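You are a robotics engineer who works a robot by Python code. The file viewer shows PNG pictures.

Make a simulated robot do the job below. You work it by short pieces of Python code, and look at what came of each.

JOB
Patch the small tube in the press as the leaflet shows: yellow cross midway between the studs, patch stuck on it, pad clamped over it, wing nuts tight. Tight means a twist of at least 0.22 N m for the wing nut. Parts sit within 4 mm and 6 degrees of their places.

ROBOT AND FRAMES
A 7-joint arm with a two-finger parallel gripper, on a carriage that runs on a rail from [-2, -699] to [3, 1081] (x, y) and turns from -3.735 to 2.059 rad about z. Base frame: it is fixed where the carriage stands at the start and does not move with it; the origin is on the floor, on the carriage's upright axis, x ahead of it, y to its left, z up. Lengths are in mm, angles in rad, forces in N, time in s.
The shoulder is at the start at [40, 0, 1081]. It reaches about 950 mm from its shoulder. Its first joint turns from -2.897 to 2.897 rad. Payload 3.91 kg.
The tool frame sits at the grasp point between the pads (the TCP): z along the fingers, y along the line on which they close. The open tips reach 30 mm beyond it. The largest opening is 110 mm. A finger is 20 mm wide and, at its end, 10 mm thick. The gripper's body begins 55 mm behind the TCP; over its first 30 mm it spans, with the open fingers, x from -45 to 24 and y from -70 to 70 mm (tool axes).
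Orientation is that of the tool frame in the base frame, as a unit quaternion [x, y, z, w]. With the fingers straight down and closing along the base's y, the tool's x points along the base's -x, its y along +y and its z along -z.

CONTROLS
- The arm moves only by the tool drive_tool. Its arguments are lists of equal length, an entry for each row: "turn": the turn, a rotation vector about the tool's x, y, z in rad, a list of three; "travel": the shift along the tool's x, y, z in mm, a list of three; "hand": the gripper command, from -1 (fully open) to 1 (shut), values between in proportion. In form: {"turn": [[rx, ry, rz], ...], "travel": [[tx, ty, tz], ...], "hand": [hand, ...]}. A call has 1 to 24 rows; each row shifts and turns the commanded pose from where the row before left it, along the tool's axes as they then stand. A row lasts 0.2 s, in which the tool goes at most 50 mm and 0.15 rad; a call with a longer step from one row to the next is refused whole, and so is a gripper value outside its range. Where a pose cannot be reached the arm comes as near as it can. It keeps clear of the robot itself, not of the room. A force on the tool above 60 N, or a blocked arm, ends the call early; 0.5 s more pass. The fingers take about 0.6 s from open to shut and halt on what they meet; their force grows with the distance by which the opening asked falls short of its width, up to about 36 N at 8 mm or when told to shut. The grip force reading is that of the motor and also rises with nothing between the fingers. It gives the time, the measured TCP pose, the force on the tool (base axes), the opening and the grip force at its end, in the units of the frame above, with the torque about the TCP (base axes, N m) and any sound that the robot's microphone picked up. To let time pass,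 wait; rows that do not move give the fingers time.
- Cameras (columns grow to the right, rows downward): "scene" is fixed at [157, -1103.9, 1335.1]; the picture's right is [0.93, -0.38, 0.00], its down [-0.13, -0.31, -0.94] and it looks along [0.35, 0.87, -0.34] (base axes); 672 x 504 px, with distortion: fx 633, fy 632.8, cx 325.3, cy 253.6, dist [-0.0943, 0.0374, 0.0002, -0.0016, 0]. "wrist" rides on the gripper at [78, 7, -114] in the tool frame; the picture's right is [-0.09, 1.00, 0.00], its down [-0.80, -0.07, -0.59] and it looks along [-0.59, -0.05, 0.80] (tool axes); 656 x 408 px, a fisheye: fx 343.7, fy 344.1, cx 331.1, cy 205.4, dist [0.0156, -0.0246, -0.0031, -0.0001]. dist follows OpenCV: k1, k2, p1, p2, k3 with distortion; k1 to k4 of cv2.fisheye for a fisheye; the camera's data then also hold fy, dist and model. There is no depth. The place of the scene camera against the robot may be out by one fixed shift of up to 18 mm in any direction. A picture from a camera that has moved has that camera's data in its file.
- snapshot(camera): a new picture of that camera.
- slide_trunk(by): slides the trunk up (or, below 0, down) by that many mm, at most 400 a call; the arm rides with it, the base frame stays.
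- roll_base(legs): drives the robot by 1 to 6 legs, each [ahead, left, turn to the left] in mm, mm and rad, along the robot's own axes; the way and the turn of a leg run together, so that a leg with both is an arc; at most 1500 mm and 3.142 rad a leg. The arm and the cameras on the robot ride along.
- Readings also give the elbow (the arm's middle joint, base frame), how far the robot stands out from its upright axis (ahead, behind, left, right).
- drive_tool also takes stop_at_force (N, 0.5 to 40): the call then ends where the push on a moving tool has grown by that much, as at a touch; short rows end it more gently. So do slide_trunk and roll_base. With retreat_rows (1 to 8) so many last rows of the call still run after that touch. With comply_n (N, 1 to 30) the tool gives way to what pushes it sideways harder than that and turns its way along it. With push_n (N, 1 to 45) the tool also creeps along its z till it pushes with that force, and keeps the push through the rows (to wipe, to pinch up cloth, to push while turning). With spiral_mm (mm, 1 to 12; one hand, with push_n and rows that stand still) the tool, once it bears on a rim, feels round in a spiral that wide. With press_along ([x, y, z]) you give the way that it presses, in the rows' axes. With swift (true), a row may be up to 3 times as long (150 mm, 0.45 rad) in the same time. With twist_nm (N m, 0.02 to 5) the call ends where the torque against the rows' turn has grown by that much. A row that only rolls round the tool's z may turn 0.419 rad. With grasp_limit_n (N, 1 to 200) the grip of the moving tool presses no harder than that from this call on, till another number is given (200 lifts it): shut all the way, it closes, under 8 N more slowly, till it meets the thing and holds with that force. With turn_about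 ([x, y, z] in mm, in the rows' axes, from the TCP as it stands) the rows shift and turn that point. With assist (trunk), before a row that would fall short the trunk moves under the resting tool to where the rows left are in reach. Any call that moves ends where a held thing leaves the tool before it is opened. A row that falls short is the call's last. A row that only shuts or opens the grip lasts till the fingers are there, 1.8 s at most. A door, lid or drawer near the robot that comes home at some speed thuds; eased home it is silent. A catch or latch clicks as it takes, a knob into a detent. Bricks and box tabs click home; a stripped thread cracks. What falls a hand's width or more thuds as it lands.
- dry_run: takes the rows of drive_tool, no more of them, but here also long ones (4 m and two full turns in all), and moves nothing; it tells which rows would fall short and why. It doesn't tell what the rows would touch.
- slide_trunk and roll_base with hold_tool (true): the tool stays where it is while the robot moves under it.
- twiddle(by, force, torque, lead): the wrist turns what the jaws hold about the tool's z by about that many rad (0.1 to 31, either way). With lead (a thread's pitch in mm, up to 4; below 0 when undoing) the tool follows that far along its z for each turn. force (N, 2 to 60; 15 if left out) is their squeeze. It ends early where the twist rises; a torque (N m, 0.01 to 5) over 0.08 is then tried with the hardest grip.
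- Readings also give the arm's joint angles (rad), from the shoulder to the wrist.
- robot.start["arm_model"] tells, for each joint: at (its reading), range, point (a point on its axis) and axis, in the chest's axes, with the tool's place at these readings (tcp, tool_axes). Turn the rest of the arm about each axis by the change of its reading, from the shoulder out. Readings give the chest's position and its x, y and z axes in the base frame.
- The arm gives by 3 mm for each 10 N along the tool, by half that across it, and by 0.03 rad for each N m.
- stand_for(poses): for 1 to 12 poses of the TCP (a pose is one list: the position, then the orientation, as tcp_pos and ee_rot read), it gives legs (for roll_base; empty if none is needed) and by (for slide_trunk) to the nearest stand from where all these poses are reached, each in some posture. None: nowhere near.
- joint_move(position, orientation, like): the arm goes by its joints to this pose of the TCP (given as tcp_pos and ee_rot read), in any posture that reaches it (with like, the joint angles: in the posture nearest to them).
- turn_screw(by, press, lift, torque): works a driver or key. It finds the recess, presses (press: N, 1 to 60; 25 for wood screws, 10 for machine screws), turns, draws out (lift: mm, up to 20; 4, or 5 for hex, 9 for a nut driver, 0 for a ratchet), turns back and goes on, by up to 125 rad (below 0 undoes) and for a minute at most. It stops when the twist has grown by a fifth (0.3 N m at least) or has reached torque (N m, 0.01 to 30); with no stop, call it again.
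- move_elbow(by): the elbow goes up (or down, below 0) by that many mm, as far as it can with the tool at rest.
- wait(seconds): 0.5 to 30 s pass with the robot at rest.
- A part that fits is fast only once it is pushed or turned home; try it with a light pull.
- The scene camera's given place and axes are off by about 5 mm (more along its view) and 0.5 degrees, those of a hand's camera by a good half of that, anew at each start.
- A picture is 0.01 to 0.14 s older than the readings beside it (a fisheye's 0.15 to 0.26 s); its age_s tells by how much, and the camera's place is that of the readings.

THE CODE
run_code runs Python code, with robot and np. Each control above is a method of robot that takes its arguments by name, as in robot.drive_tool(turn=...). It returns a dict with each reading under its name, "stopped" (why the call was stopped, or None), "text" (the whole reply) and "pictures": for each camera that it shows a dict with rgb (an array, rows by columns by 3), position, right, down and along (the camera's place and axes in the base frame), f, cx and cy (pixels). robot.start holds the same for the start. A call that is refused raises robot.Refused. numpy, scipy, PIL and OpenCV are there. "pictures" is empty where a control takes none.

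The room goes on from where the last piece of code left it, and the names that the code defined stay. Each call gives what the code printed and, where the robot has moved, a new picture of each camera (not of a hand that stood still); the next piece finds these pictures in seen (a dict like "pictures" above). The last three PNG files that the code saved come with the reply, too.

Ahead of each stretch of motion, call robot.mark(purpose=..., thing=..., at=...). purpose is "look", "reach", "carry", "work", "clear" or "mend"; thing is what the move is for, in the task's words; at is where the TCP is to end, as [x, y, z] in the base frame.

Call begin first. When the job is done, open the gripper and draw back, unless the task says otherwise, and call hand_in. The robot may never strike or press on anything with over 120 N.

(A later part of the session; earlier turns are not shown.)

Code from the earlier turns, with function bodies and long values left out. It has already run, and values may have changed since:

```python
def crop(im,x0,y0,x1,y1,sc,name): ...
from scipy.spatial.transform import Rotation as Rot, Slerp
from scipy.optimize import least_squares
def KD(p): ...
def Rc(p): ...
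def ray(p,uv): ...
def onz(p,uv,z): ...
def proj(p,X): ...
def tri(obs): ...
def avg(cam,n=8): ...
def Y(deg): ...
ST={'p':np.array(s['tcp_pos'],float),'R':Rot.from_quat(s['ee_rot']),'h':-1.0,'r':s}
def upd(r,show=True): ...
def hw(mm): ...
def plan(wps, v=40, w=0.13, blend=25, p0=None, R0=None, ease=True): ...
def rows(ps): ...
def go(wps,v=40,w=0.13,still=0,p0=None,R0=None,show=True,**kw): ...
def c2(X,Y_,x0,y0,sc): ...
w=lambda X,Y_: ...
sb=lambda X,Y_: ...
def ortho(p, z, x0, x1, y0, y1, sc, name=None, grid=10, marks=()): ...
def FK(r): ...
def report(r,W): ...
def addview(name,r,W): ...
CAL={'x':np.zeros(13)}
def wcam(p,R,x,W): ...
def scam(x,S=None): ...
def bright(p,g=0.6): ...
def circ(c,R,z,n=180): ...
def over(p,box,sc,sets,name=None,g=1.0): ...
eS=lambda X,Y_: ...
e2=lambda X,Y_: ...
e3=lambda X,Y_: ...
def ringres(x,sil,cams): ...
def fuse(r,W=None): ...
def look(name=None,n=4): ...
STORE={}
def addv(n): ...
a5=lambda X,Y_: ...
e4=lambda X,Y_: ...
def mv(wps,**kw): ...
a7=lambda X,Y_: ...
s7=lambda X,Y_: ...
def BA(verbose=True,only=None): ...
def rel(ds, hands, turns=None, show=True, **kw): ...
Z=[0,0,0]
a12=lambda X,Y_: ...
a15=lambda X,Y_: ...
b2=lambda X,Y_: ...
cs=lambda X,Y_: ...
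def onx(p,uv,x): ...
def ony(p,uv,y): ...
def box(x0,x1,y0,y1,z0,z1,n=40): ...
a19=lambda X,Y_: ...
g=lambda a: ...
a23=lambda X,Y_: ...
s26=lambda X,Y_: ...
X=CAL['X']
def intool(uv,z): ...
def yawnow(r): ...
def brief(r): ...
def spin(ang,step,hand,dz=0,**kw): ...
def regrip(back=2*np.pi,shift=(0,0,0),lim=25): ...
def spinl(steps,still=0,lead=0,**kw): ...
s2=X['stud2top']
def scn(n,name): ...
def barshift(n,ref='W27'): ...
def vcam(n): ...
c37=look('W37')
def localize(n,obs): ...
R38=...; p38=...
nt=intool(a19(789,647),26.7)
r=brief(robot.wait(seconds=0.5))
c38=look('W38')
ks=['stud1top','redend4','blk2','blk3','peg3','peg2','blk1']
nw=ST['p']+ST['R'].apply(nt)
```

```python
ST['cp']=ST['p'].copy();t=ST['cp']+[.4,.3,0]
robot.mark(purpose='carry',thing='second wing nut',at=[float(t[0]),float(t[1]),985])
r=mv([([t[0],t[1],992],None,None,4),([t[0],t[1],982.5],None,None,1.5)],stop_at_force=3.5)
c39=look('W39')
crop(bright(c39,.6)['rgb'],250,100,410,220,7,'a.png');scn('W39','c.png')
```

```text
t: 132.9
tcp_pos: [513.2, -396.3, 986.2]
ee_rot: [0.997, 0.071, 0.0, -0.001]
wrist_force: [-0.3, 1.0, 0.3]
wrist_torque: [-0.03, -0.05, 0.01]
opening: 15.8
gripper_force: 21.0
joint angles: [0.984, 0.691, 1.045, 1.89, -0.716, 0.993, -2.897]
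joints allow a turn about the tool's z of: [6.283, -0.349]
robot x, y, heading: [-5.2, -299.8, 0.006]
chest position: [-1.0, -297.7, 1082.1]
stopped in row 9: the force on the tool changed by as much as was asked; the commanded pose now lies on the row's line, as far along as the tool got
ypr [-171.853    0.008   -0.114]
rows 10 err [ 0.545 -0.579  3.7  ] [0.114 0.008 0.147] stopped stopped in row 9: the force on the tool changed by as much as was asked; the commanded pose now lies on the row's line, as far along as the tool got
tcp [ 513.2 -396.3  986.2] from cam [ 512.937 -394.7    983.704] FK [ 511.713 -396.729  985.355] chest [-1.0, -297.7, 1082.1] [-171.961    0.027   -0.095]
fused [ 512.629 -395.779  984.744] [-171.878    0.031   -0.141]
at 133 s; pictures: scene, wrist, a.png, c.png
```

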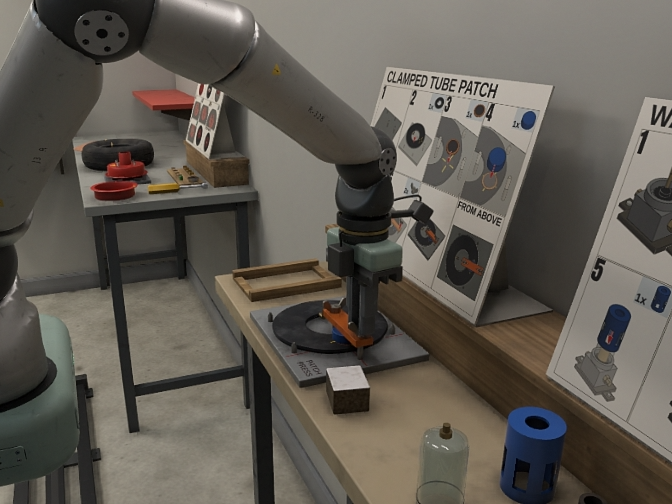

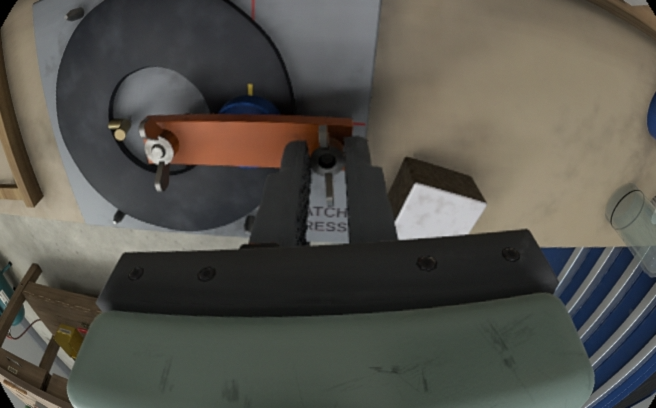

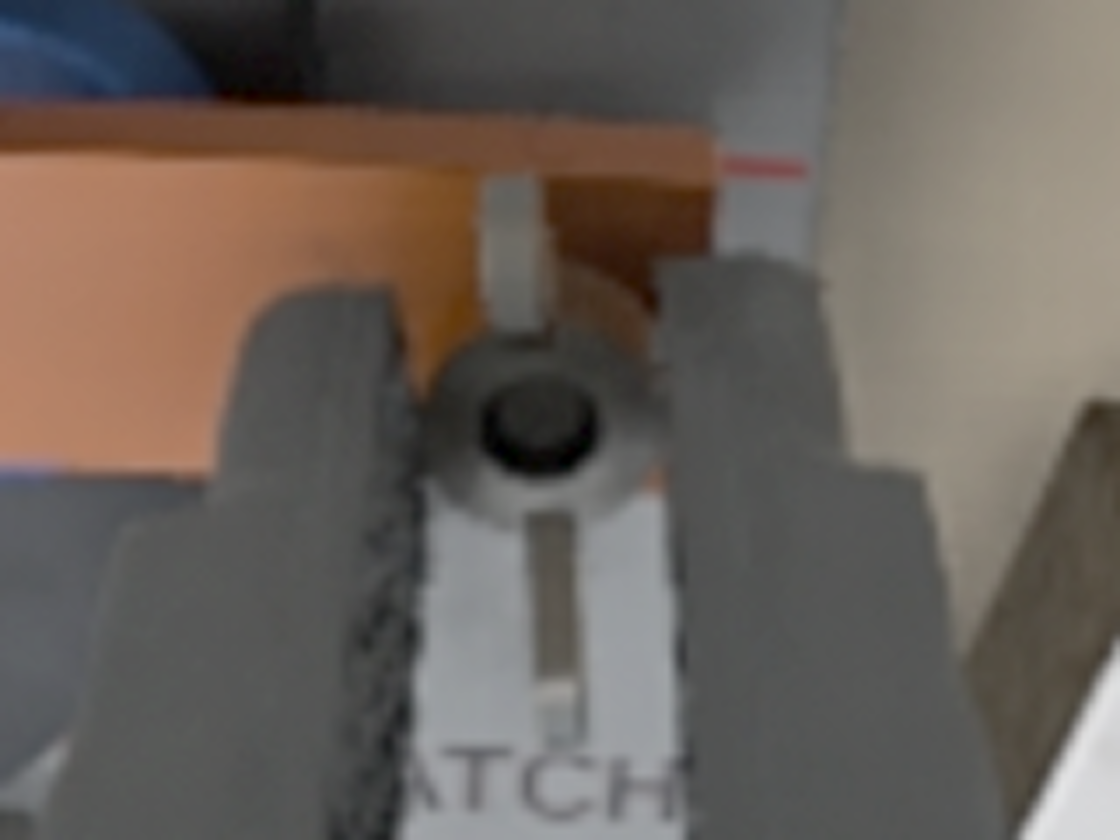

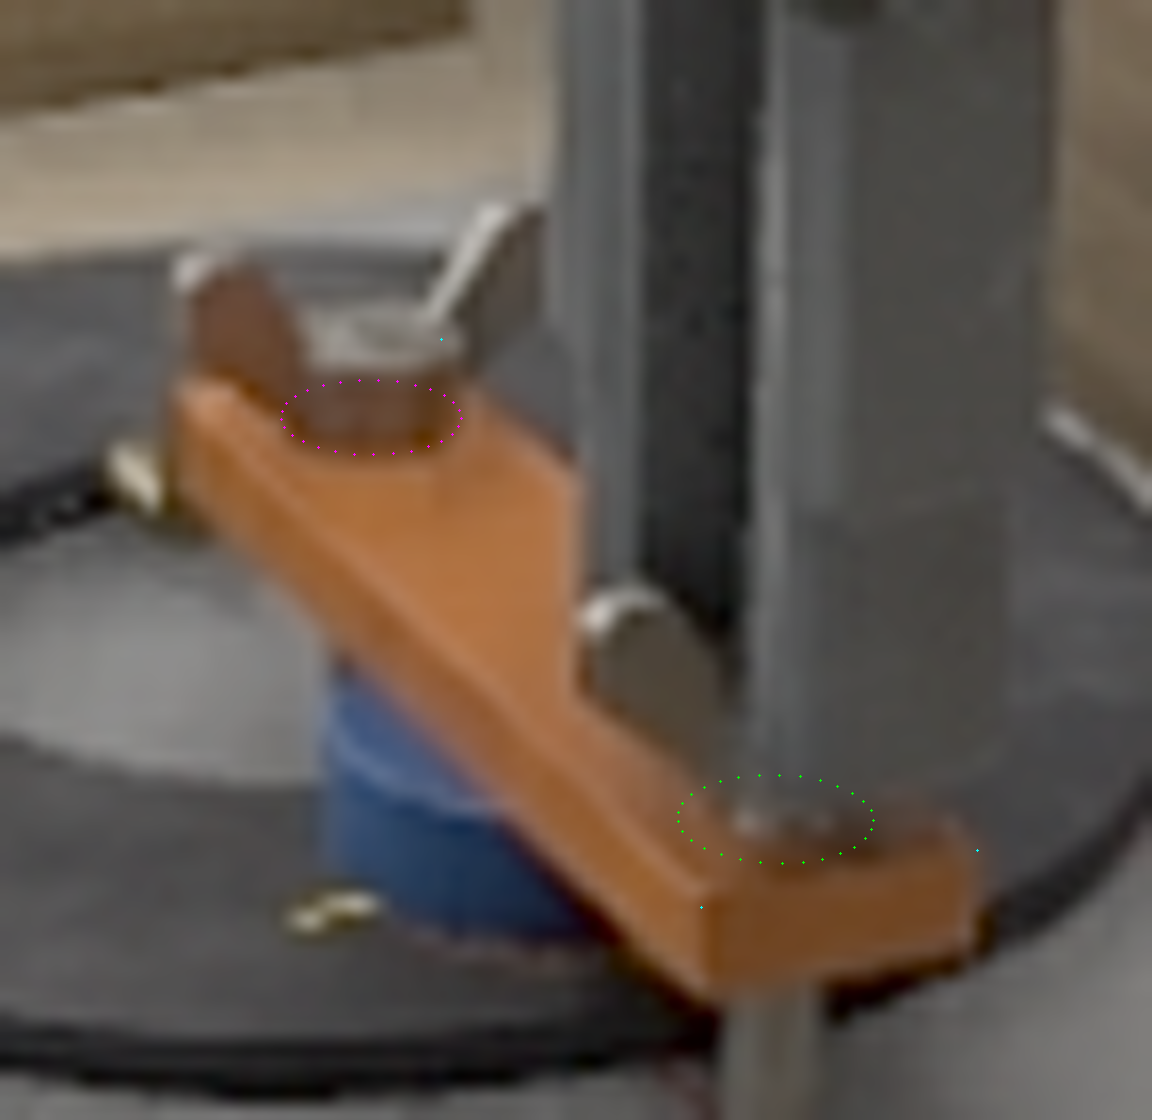

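```python
robot.mark(purpose='work',thing='second wing nut',at=[512.3,-395.7,982.3])
r=spinl([2*np.pi/18]*18,still=2,push_n=4,twist_nm=0.15,turn_about=[-0.35,0,28])
c40=look('W40')
def fshift(r):
    f=np.array(r.get('mean force',r['wrist_force']));return np.clip(f*[.15,.15,.3],-1.5,1.5)
if not r['stopped']:
    r=regrip(2*np.pi,shift=fshift(r)+[-.3,0,-.3],lim=25)
    if 15<r['opening']<17.5 and not r['stopped']:
        r=spinl([2*np.pi/17]*17,still=2,lead=1.25,twist_nm=0.12)
c41=look('W41')
crop(bright(c40,.6)['rgb'],250,100,410,220,7,'a.png');crop(bright(c41,.6)['rgb'],250,100,410,220,7,'b.png');scn('W41','c.png')
```

```text
t 137.0 p [ 512.3 -395.9  984.6] ypr [-172.2    0.5   -0.1] F [3.2, -1.1, 3.9] [2.38, -1.4, 4.62] T [0.03, -0.04, 0.05] op 15.8 21.0 q3,7 -0.456 2.56 ["joints allow a turn about the tool's z of: [1.047, -6.283]"]
tcp [ 512.1 -396.   985.5] from cam [ 512.924 -394.958  985.582] FK [ 511.779 -397.07   983.768] chest [-1.0, -297.8, 1082.1] [-172.367    0.537   -0.055]
fused [ 512.285 -395.92   984.605] [-172.216    0.488   -0.055]
t 143.4 p [ 512.5 -395.7  984. ] ypr [-171.7    0.1   -0.1] F [0.4, -1.6, 0.5] [-0.13, -0.12, 0.14] T [0.03, 0.0, -0.03] op 15.9 21.0 q3,7 0.991 -2.934 ["joints allow a turn about the tool's z of: [6.283, -0.349]"]
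t 147.3 p [ 511.9 -396.   982. ] ypr [-172.1    0.1    0. ] F [0.6, -0.2, -0.3] [0.65, -0.23, 0.19] T [-0.05, 0.02, -0.04] op 15.9 20.6 q3,7 -0.449 2.564 ["joints allow a turn about the tool's z of: [1.047, -6.283]"]
tcp [ 511.9 -396.1  982.5] from cam [ 512.764 -394.588  981.644] FK [ 511.2   -397.42   982.722] chest [-1.0, -297.8, 1082.4] [-172.115    0.091    0.066]
fused [ 511.937 -395.979  981.969] [-172.025    0.083    0.023]
at 147 s; pictures: scene, wrist, a.png, b.png, c.png
```

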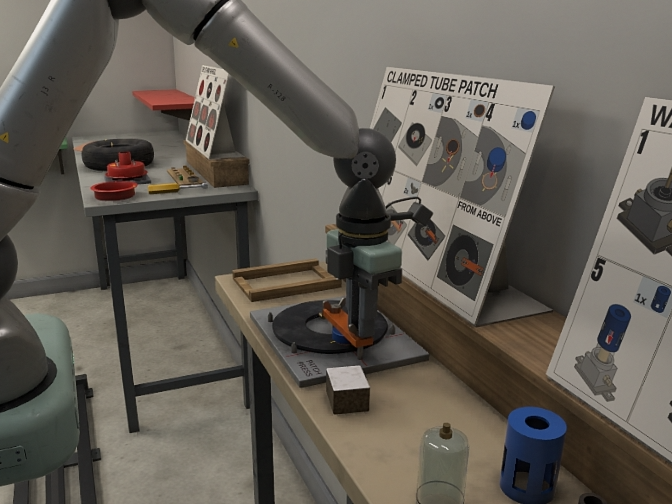

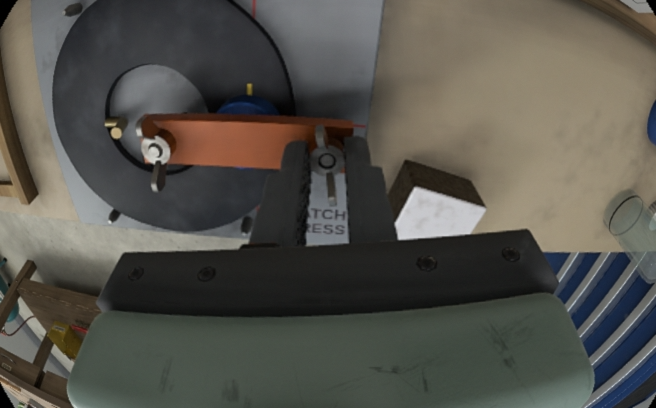

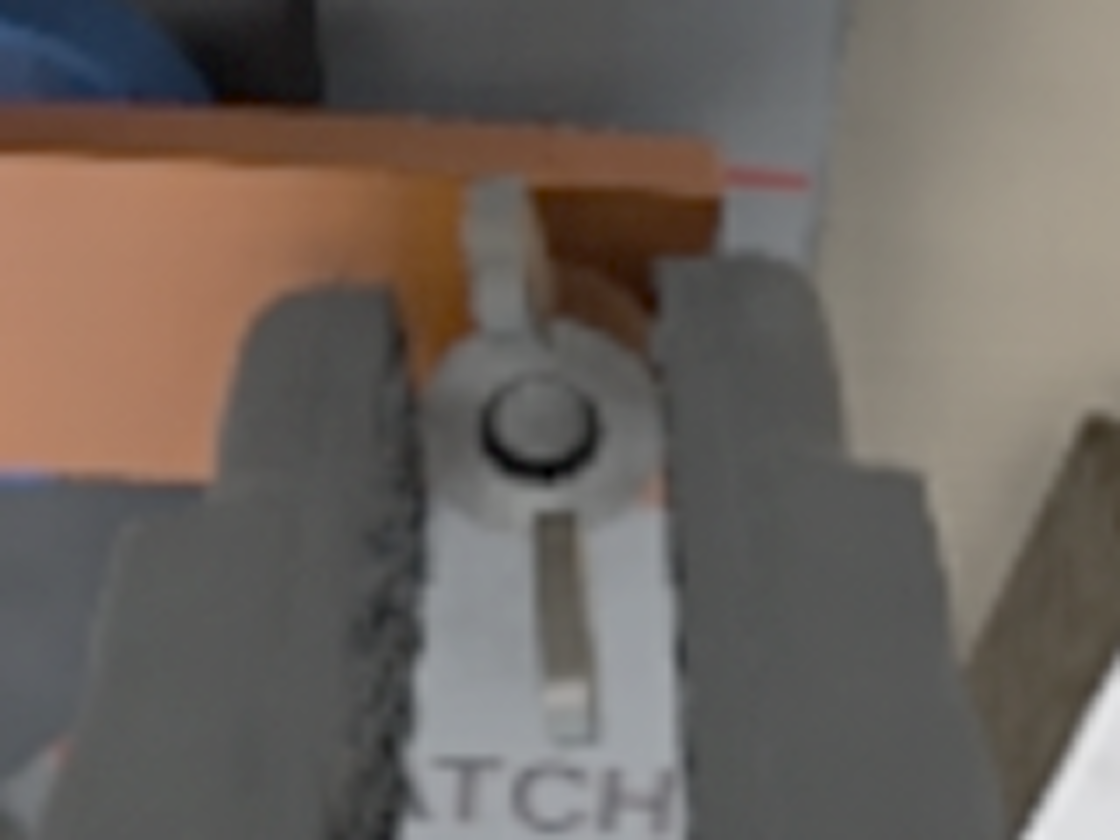

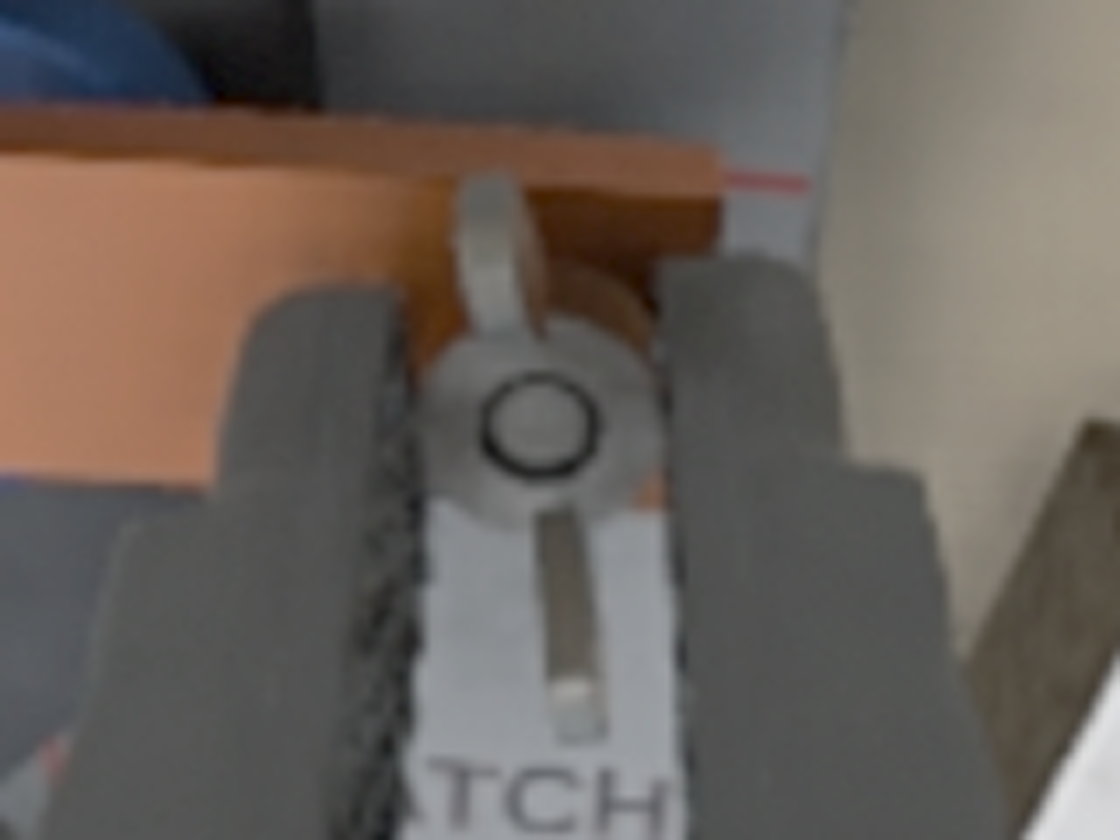

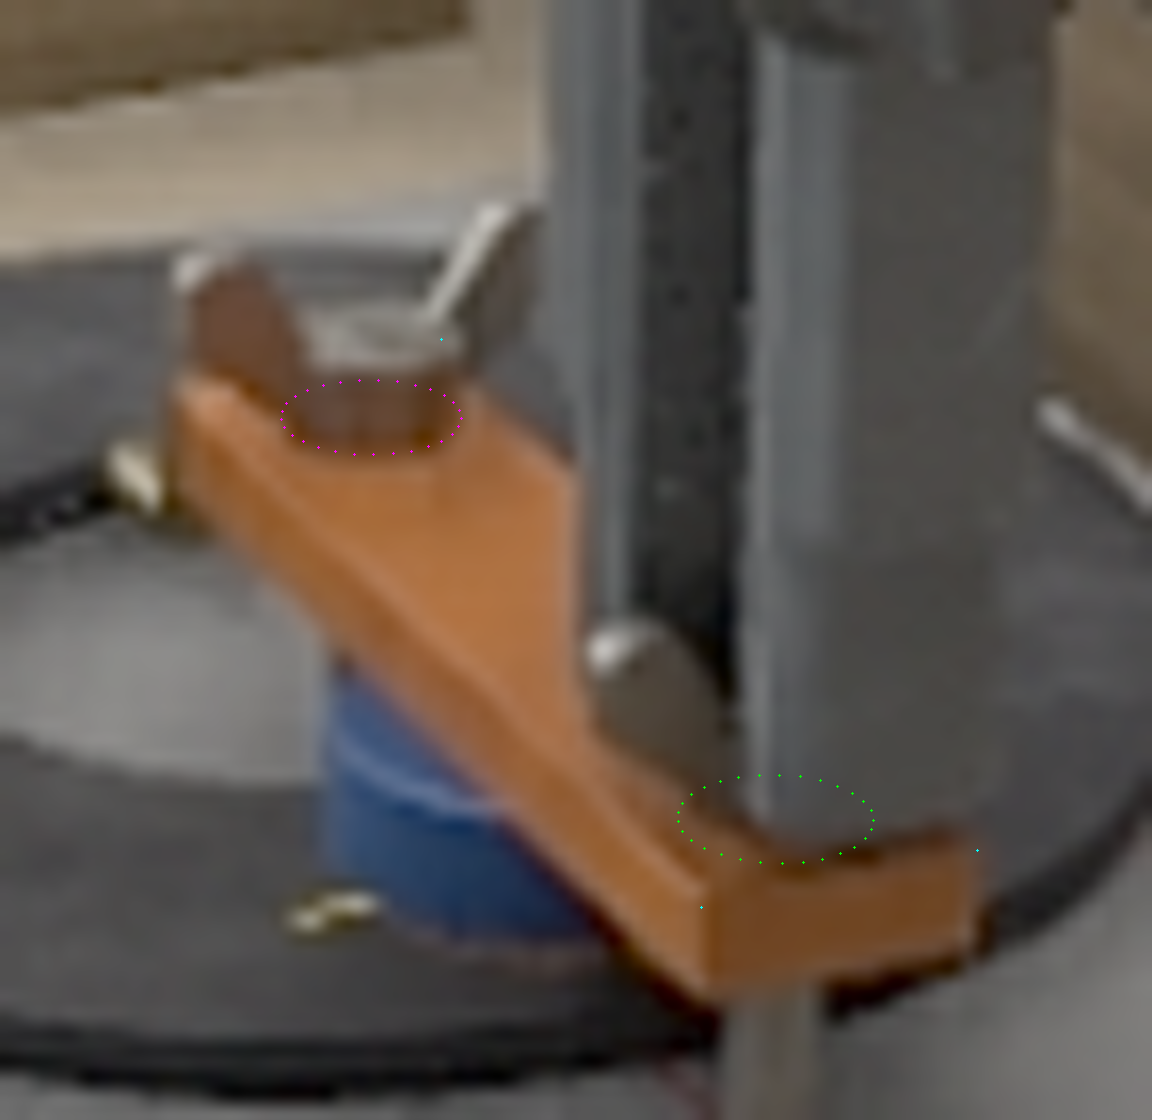

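```python
robot.mark(purpose='work',thing='second wing nut',at=[512.3,-395.7,980])
r=regrip(2*np.pi,shift=fshift(r)+[0,0,-.8],lim=25)
if 15<r['opening']<17.5 and not r['stopped']:
    st=np.r_[[0.36]*8,np.linspace(.3,.16,14)];print(st.sum())
    r=spinl(st,still=2,lead=1.25,twist_nm=0.12)
c42=look('W42')
crop(bright(c42,.6)['rgb'],250,100,410,220,7,'b.png');scn('W42','c.png')
```

```text
t 153.5 p [ 511.3 -396.   980.9] ypr [-171.9    0.1    0.2] F [-0.6, -3.0, 0.7] [-0.01, -0.51, 0.12] T [-0.01, 0.02, 0.02] op 16.1 21.2 q3,7 1.026 -2.896 ["joints allow a turn about the tool's z of: [6.283, -0.349]"]
6.099999999999999
t 158.4 p [ 513.1 -395.5  979.4] ypr [-161.6    0.1   -0.1] F [3.1, -1.3, -0.3] [2.12, -1.33, 0.1] T [-0.03, -0.06, 0.05] op 15.1 20.5 q3,7 -0.377 2.419 ["joints allow a turn about the tool's z of: [1.222, -6.283]"]
tcp [ 513.3 -396.3  980.2] from cam [ 513.876 -394.254  979.634] FK [ 512.235 -396.465  979.315] chest [-0.8, -297.9, 1081.6] [-161.858    0.117   -0.124]
fused [ 513.124 -395.514  979.383] [-161.709    0.133   -0.1  ]
at 158 s; pictures: scene, wrist, b.png, c.png
```

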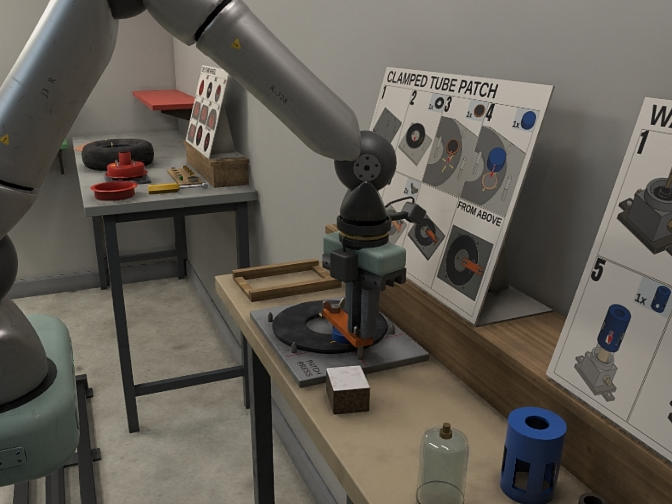

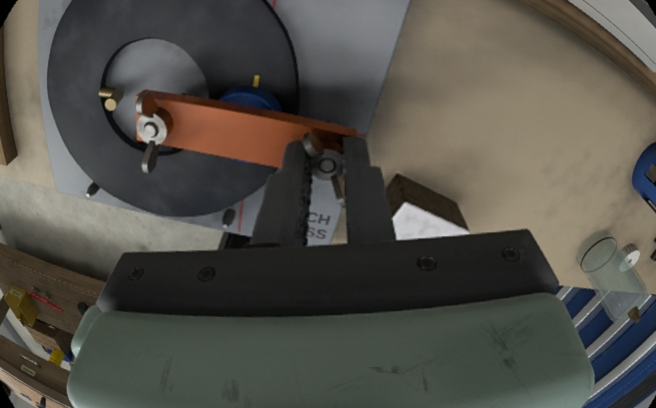

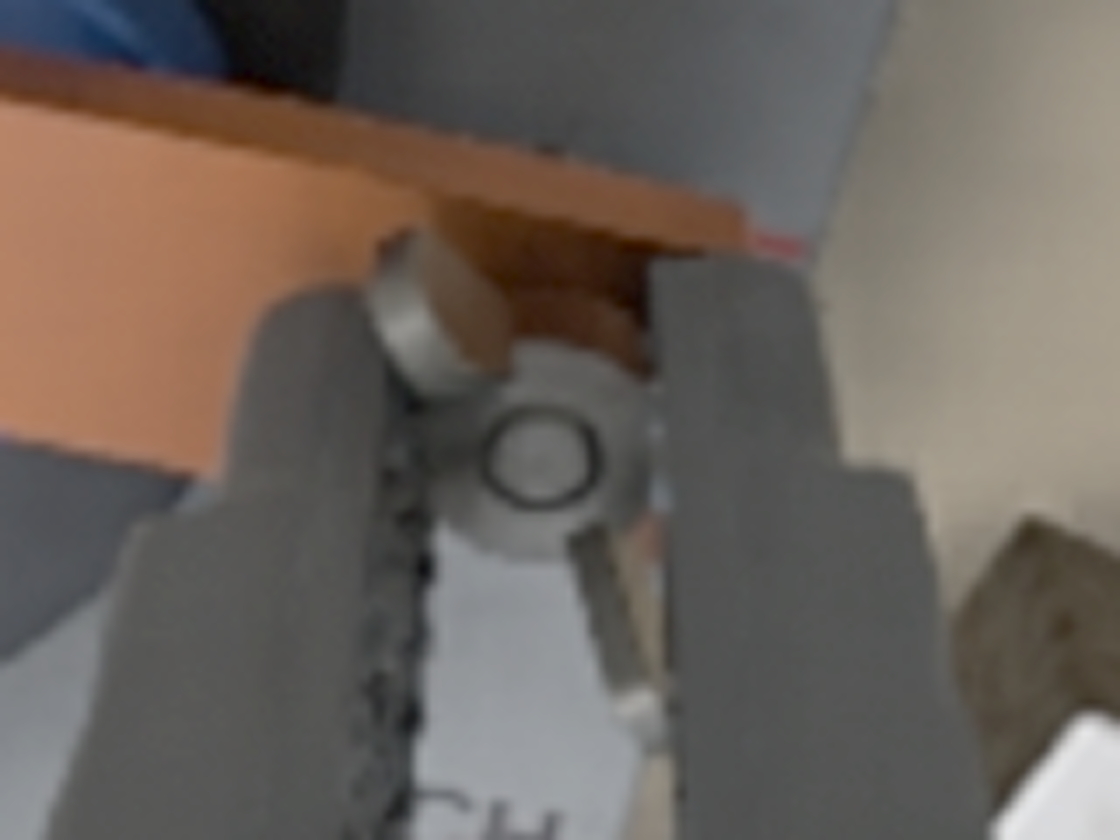

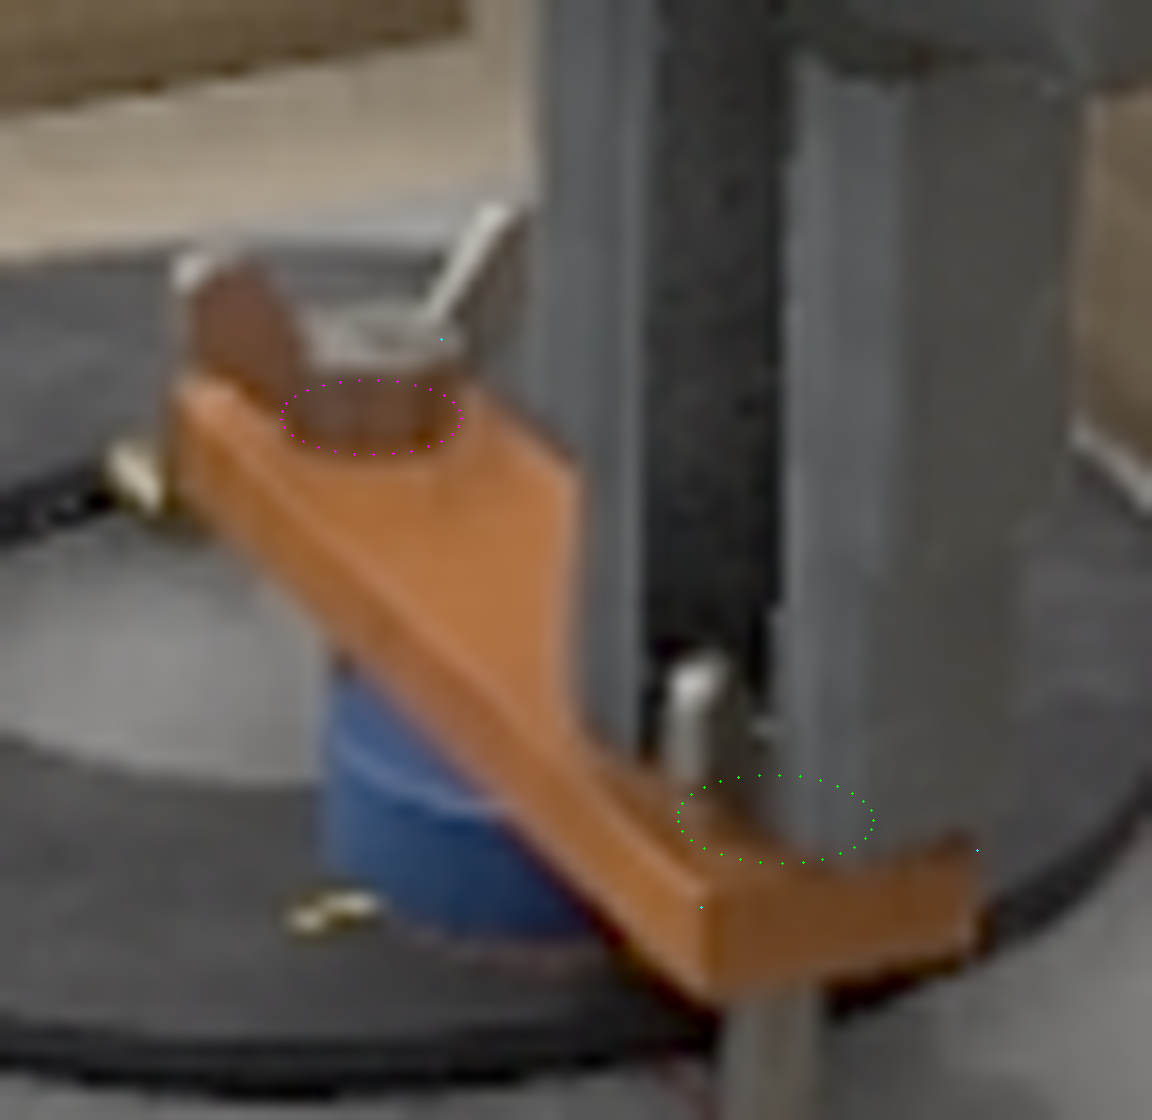

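```python
robot.mark(purpose='work',thing='second wing nut',at=[512.3,-395.7,979])
r=regrip(np.radians(355),shift=[-.6,-.3,0],lim=200)
c43=look('W43')
if 14<r['opening']<18.5 and not r['stopped']:
    r=spinl([0.15]*22,still=2,lead=1.25,twist_nm=0.12)
c44=look('W44')
crop(bright(c43,.6)['rgb'],250,100,410,220,7,'a.png');crop(bright(c44,.6)['rgb'],250,100,410,220,7,'b.png');scn('W44','c.png')
```

```text
t 163.7 p [ 512.5 -395.8  979.9] ypr [-166.3   -0.     0.2] F [2.9, -0.6, -0.1] [1.07, -0.25, -0.09] T [-0.01, 0.0, -0.02] op 14.9 35.8 q3,7 1.098 -2.941 ["joints allow a turn about the tool's z of: [6.283, -0.349]"]
tcp [ 513.1 -396.4  980.6] from cam [ 512.838 -394.788  980.009] FK [ 511.559 -396.999  980.153] chest [-0.8, -297.8, 1081.8] [-166.557   -0.04     0.09 ]
fused [ 512.476 -395.85   979.925] [-166.425   -0.026    0.117]
t 168.6 p [ 511.9 -395.6  979.8] ypr [ 4.5 -0.2 -0.2] F [1.9, -0.9, -0.3] [2.94, -1.55, 0.06] T [-0.05, -0.01, 0.01] op 14.8 35.9 q3,7 0.335 -0.105 ["joints allow a turn about the tool's z of: [4.189, -3.665]"]
tcp [ 512.4 -395.6  980.4] from cam [ 512.103 -395.433  979.632] FK [ 511.139 -396.224  980.375] chest [-0.9, -297.8, 1083.3] [ 4.42  -0.309 -0.202]
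fused [ 511.909 -395.637  979.822] [ 4.452 -0.266 -0.205]
at 169 s; pictures: scene, wrist, a.png, b.png, c.png
```

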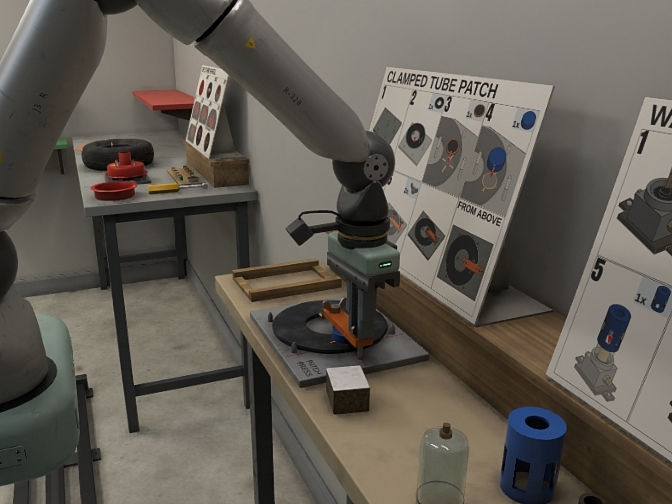

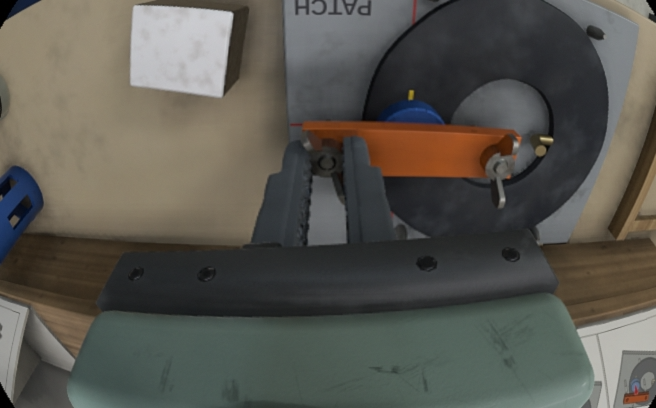

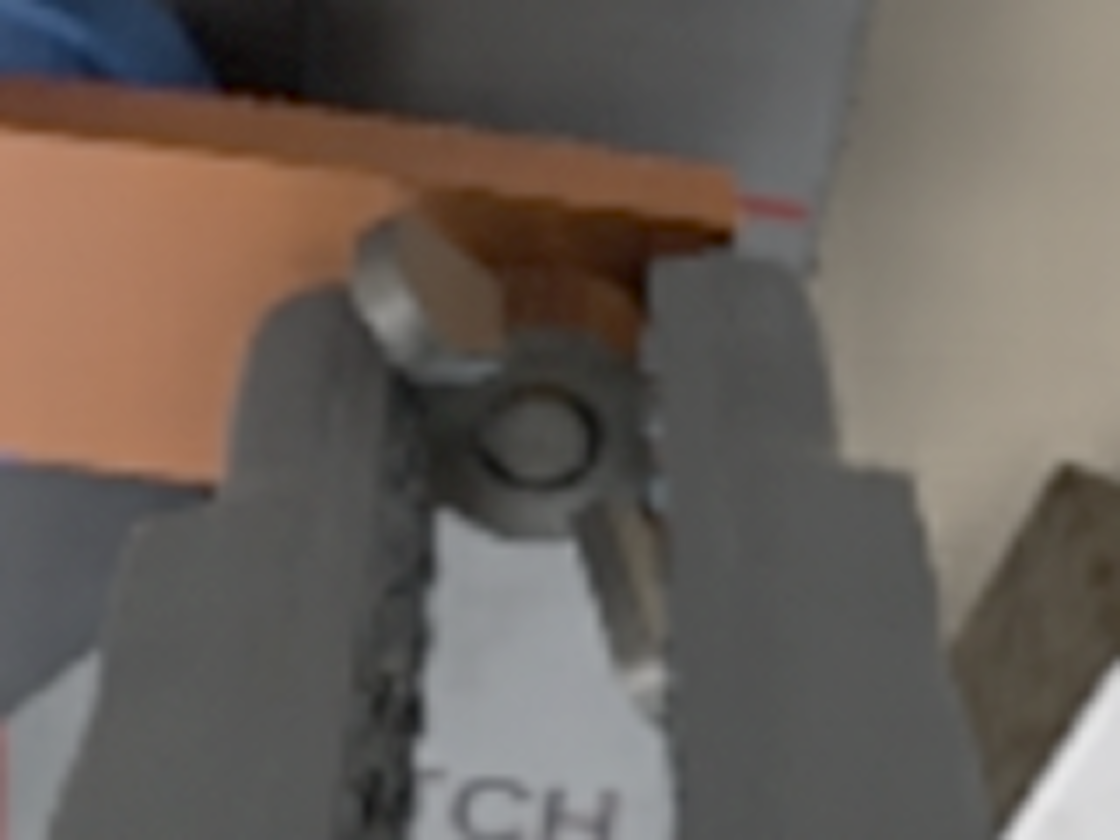

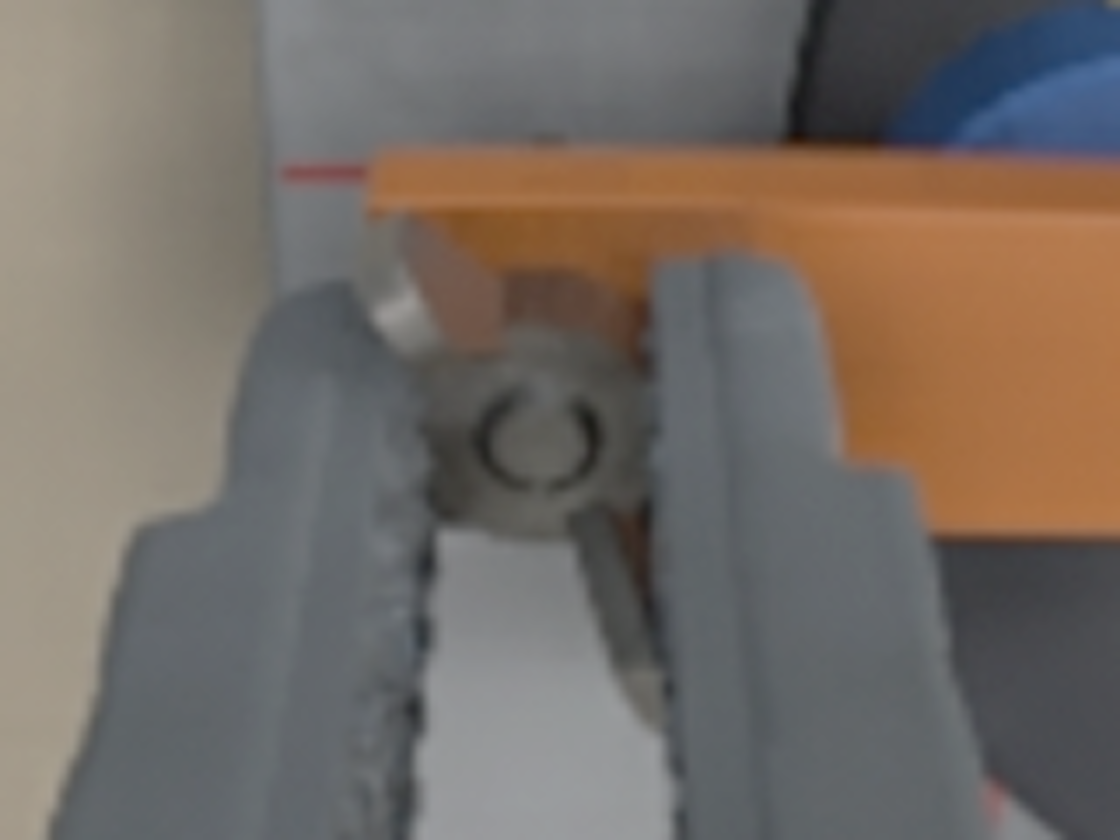

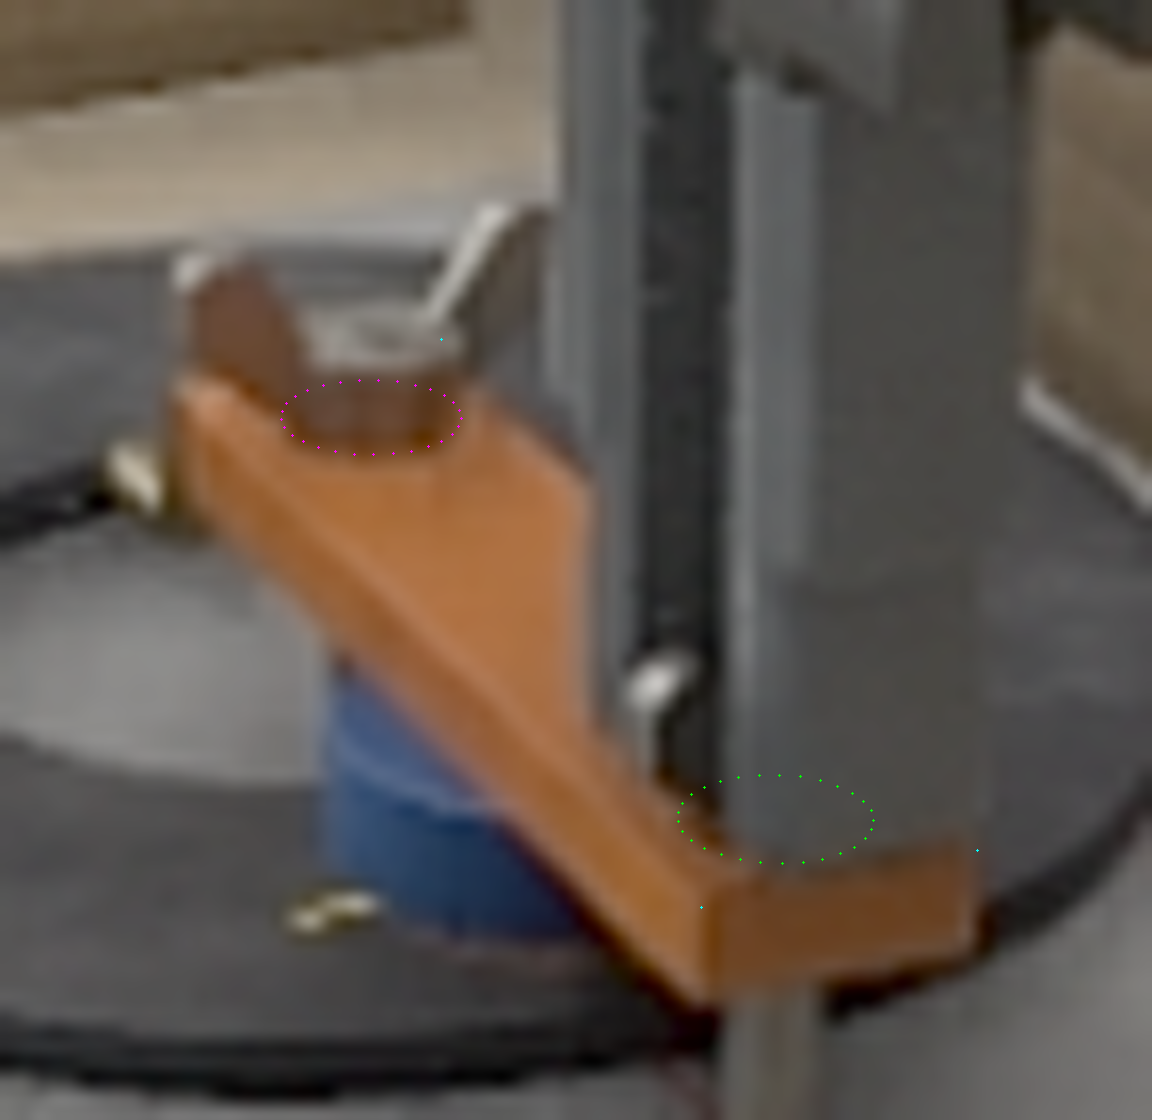

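```python
r=spinl([0.13]*22,still=2,lead=1.25,twist_nm=0.12)
c45=look('W45')
crop(bright(c45,.6)['rgb'],250,100,410,220,7,'b.png');scn('W45','c.png')
```

```text
t 175.1 p [ 512.1 -395.4  979.9] ypr [-159.3    0.3    0.1] F [2.2, -1.7, 0.8] [2.85, -1.35, -0.6] T [-0.01, -0.03, 0.08] op 14.8 36.2 q3,7 -0.318 2.407 ["joints allow a turn about the tool's z of: [1.396, -6.283]"]
tcp [ 512.5 -395.7  979.9] from cam [ 513.038 -394.162  979.534] FK [ 510.766 -396.606  981.394] chest [-1.3, -297.4, 1083.9] [-159.379    0.407    0.168]
fused [ 512.139 -395.42   979.924] [-159.287    0.373    0.139]
at 175 s; pictures: scene, wrist, b.png, c.png
```

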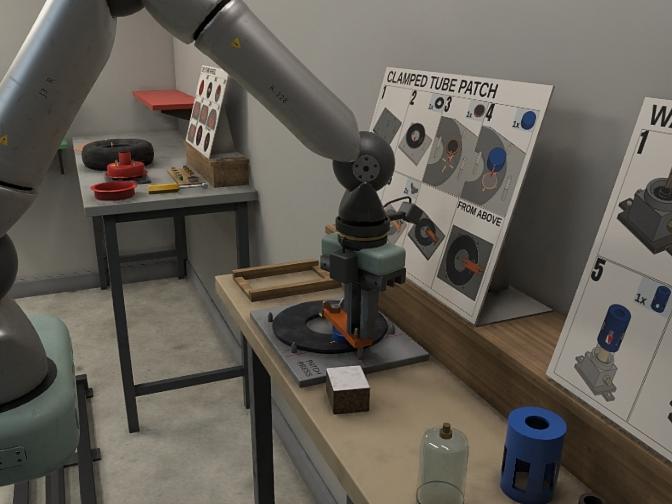

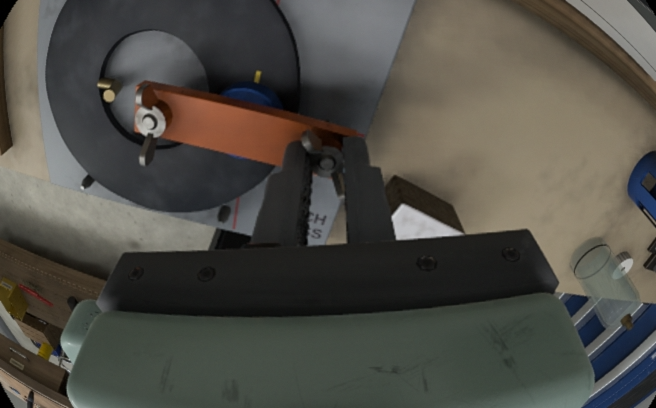

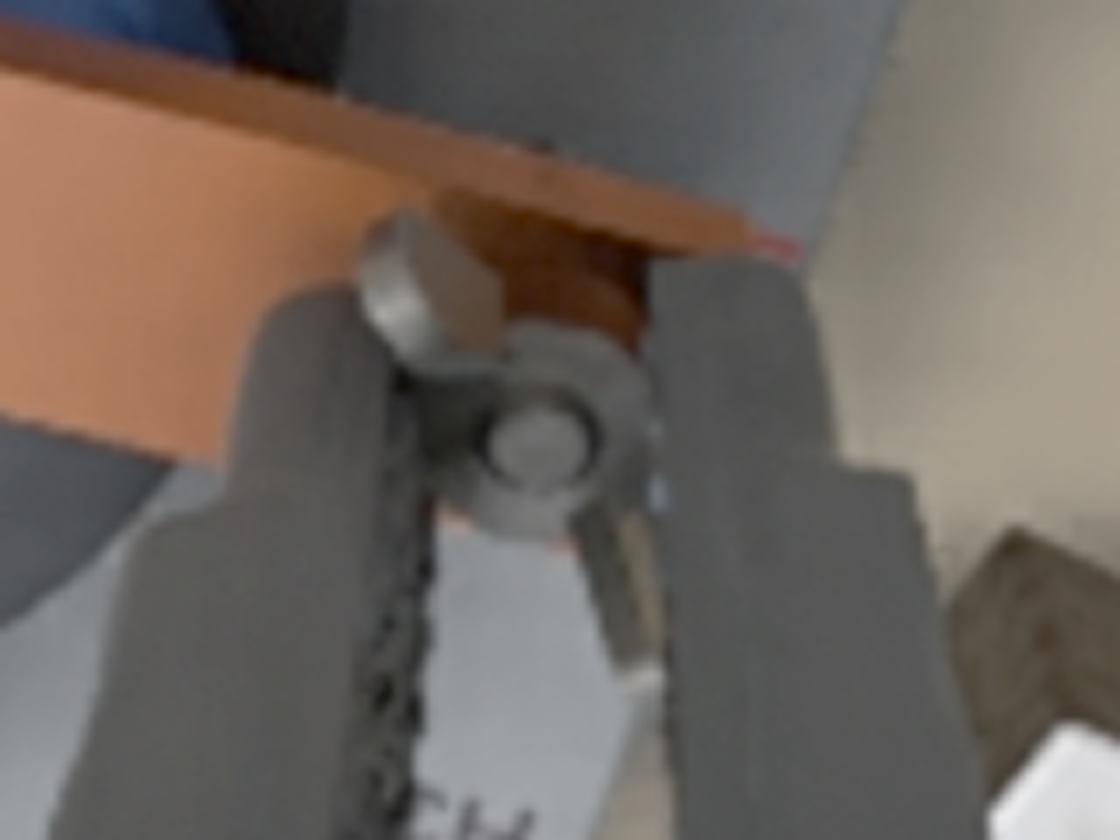

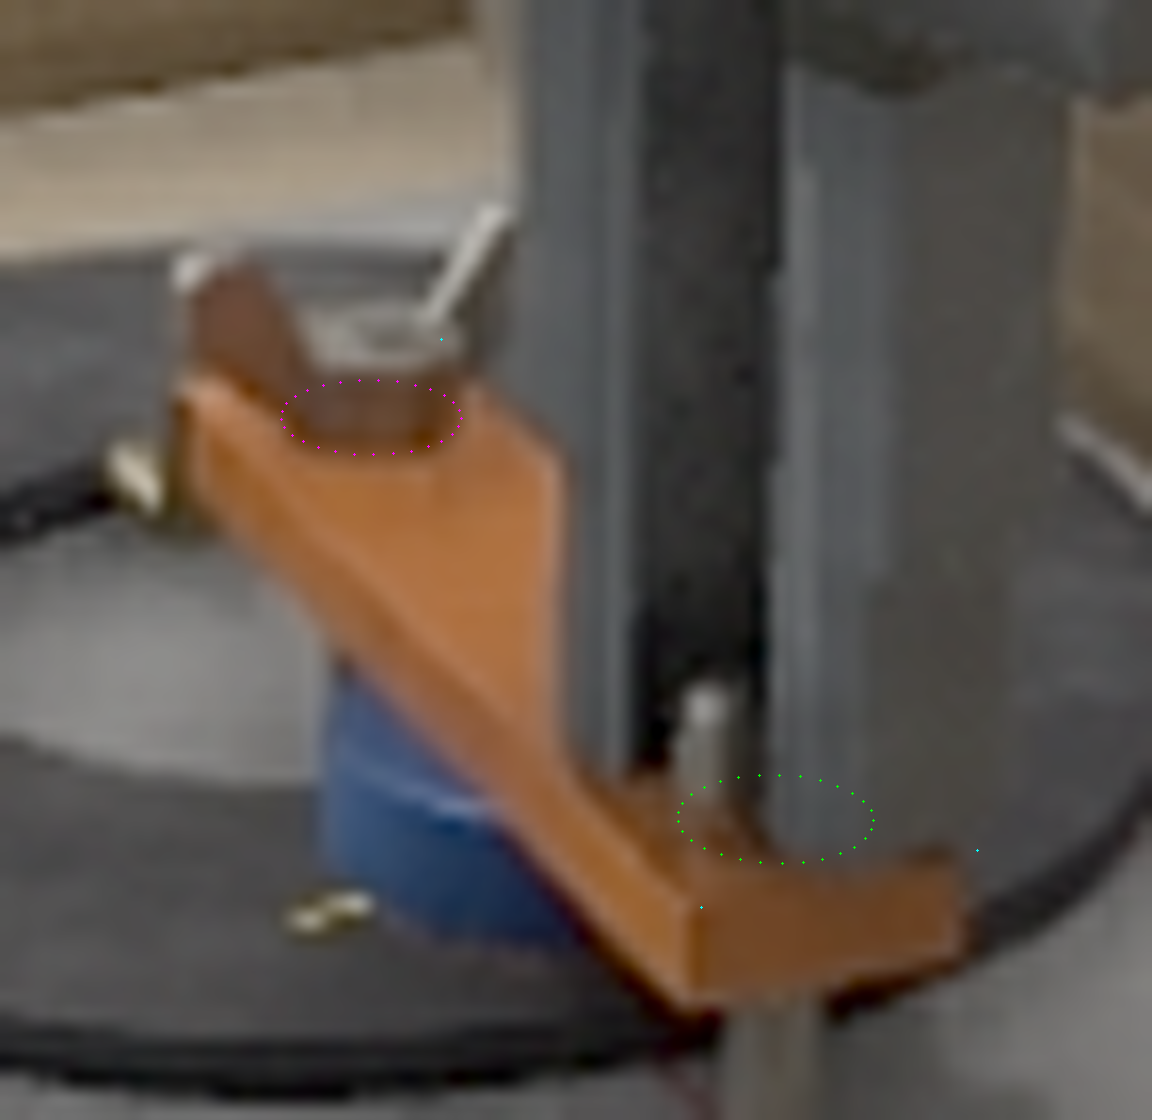

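```python
r=spinl([0.07]*15,still=2,lead=1.25,twist_nm=0.25)
c46=look('W46')
crop(bright(c46,.6)['rgb'],250,100,410,220,7,'b.png');scn('W46','c.png')
```

```text
t 180.6 p [ 511.6 -395.5  979.5] ypr [141.   -0.   -0.4] F [2.1, -1.7, 0.7] [2.95, -2.7, -0.16] T [-0.05, -0.15, 0.24] op 14.9 35.9 q3,7 -1.047 3.005 ["joints allow a turn about the tool's z of: [0.349, -6.283]"]
tcp [ 511.1 -396.2  979.1] from cam [ 512.862 -393.929  979.558] FK [ 510.583 -396.48   981.024] chest [-1.2, -297.4, 1083.9] [140.848   0.137  -0.286]
fused [ 511.559 -395.505  979.506] [140.928   0.108  -0.305]
at 181 s; pictures: scene, wrist, b.png, c.png
```

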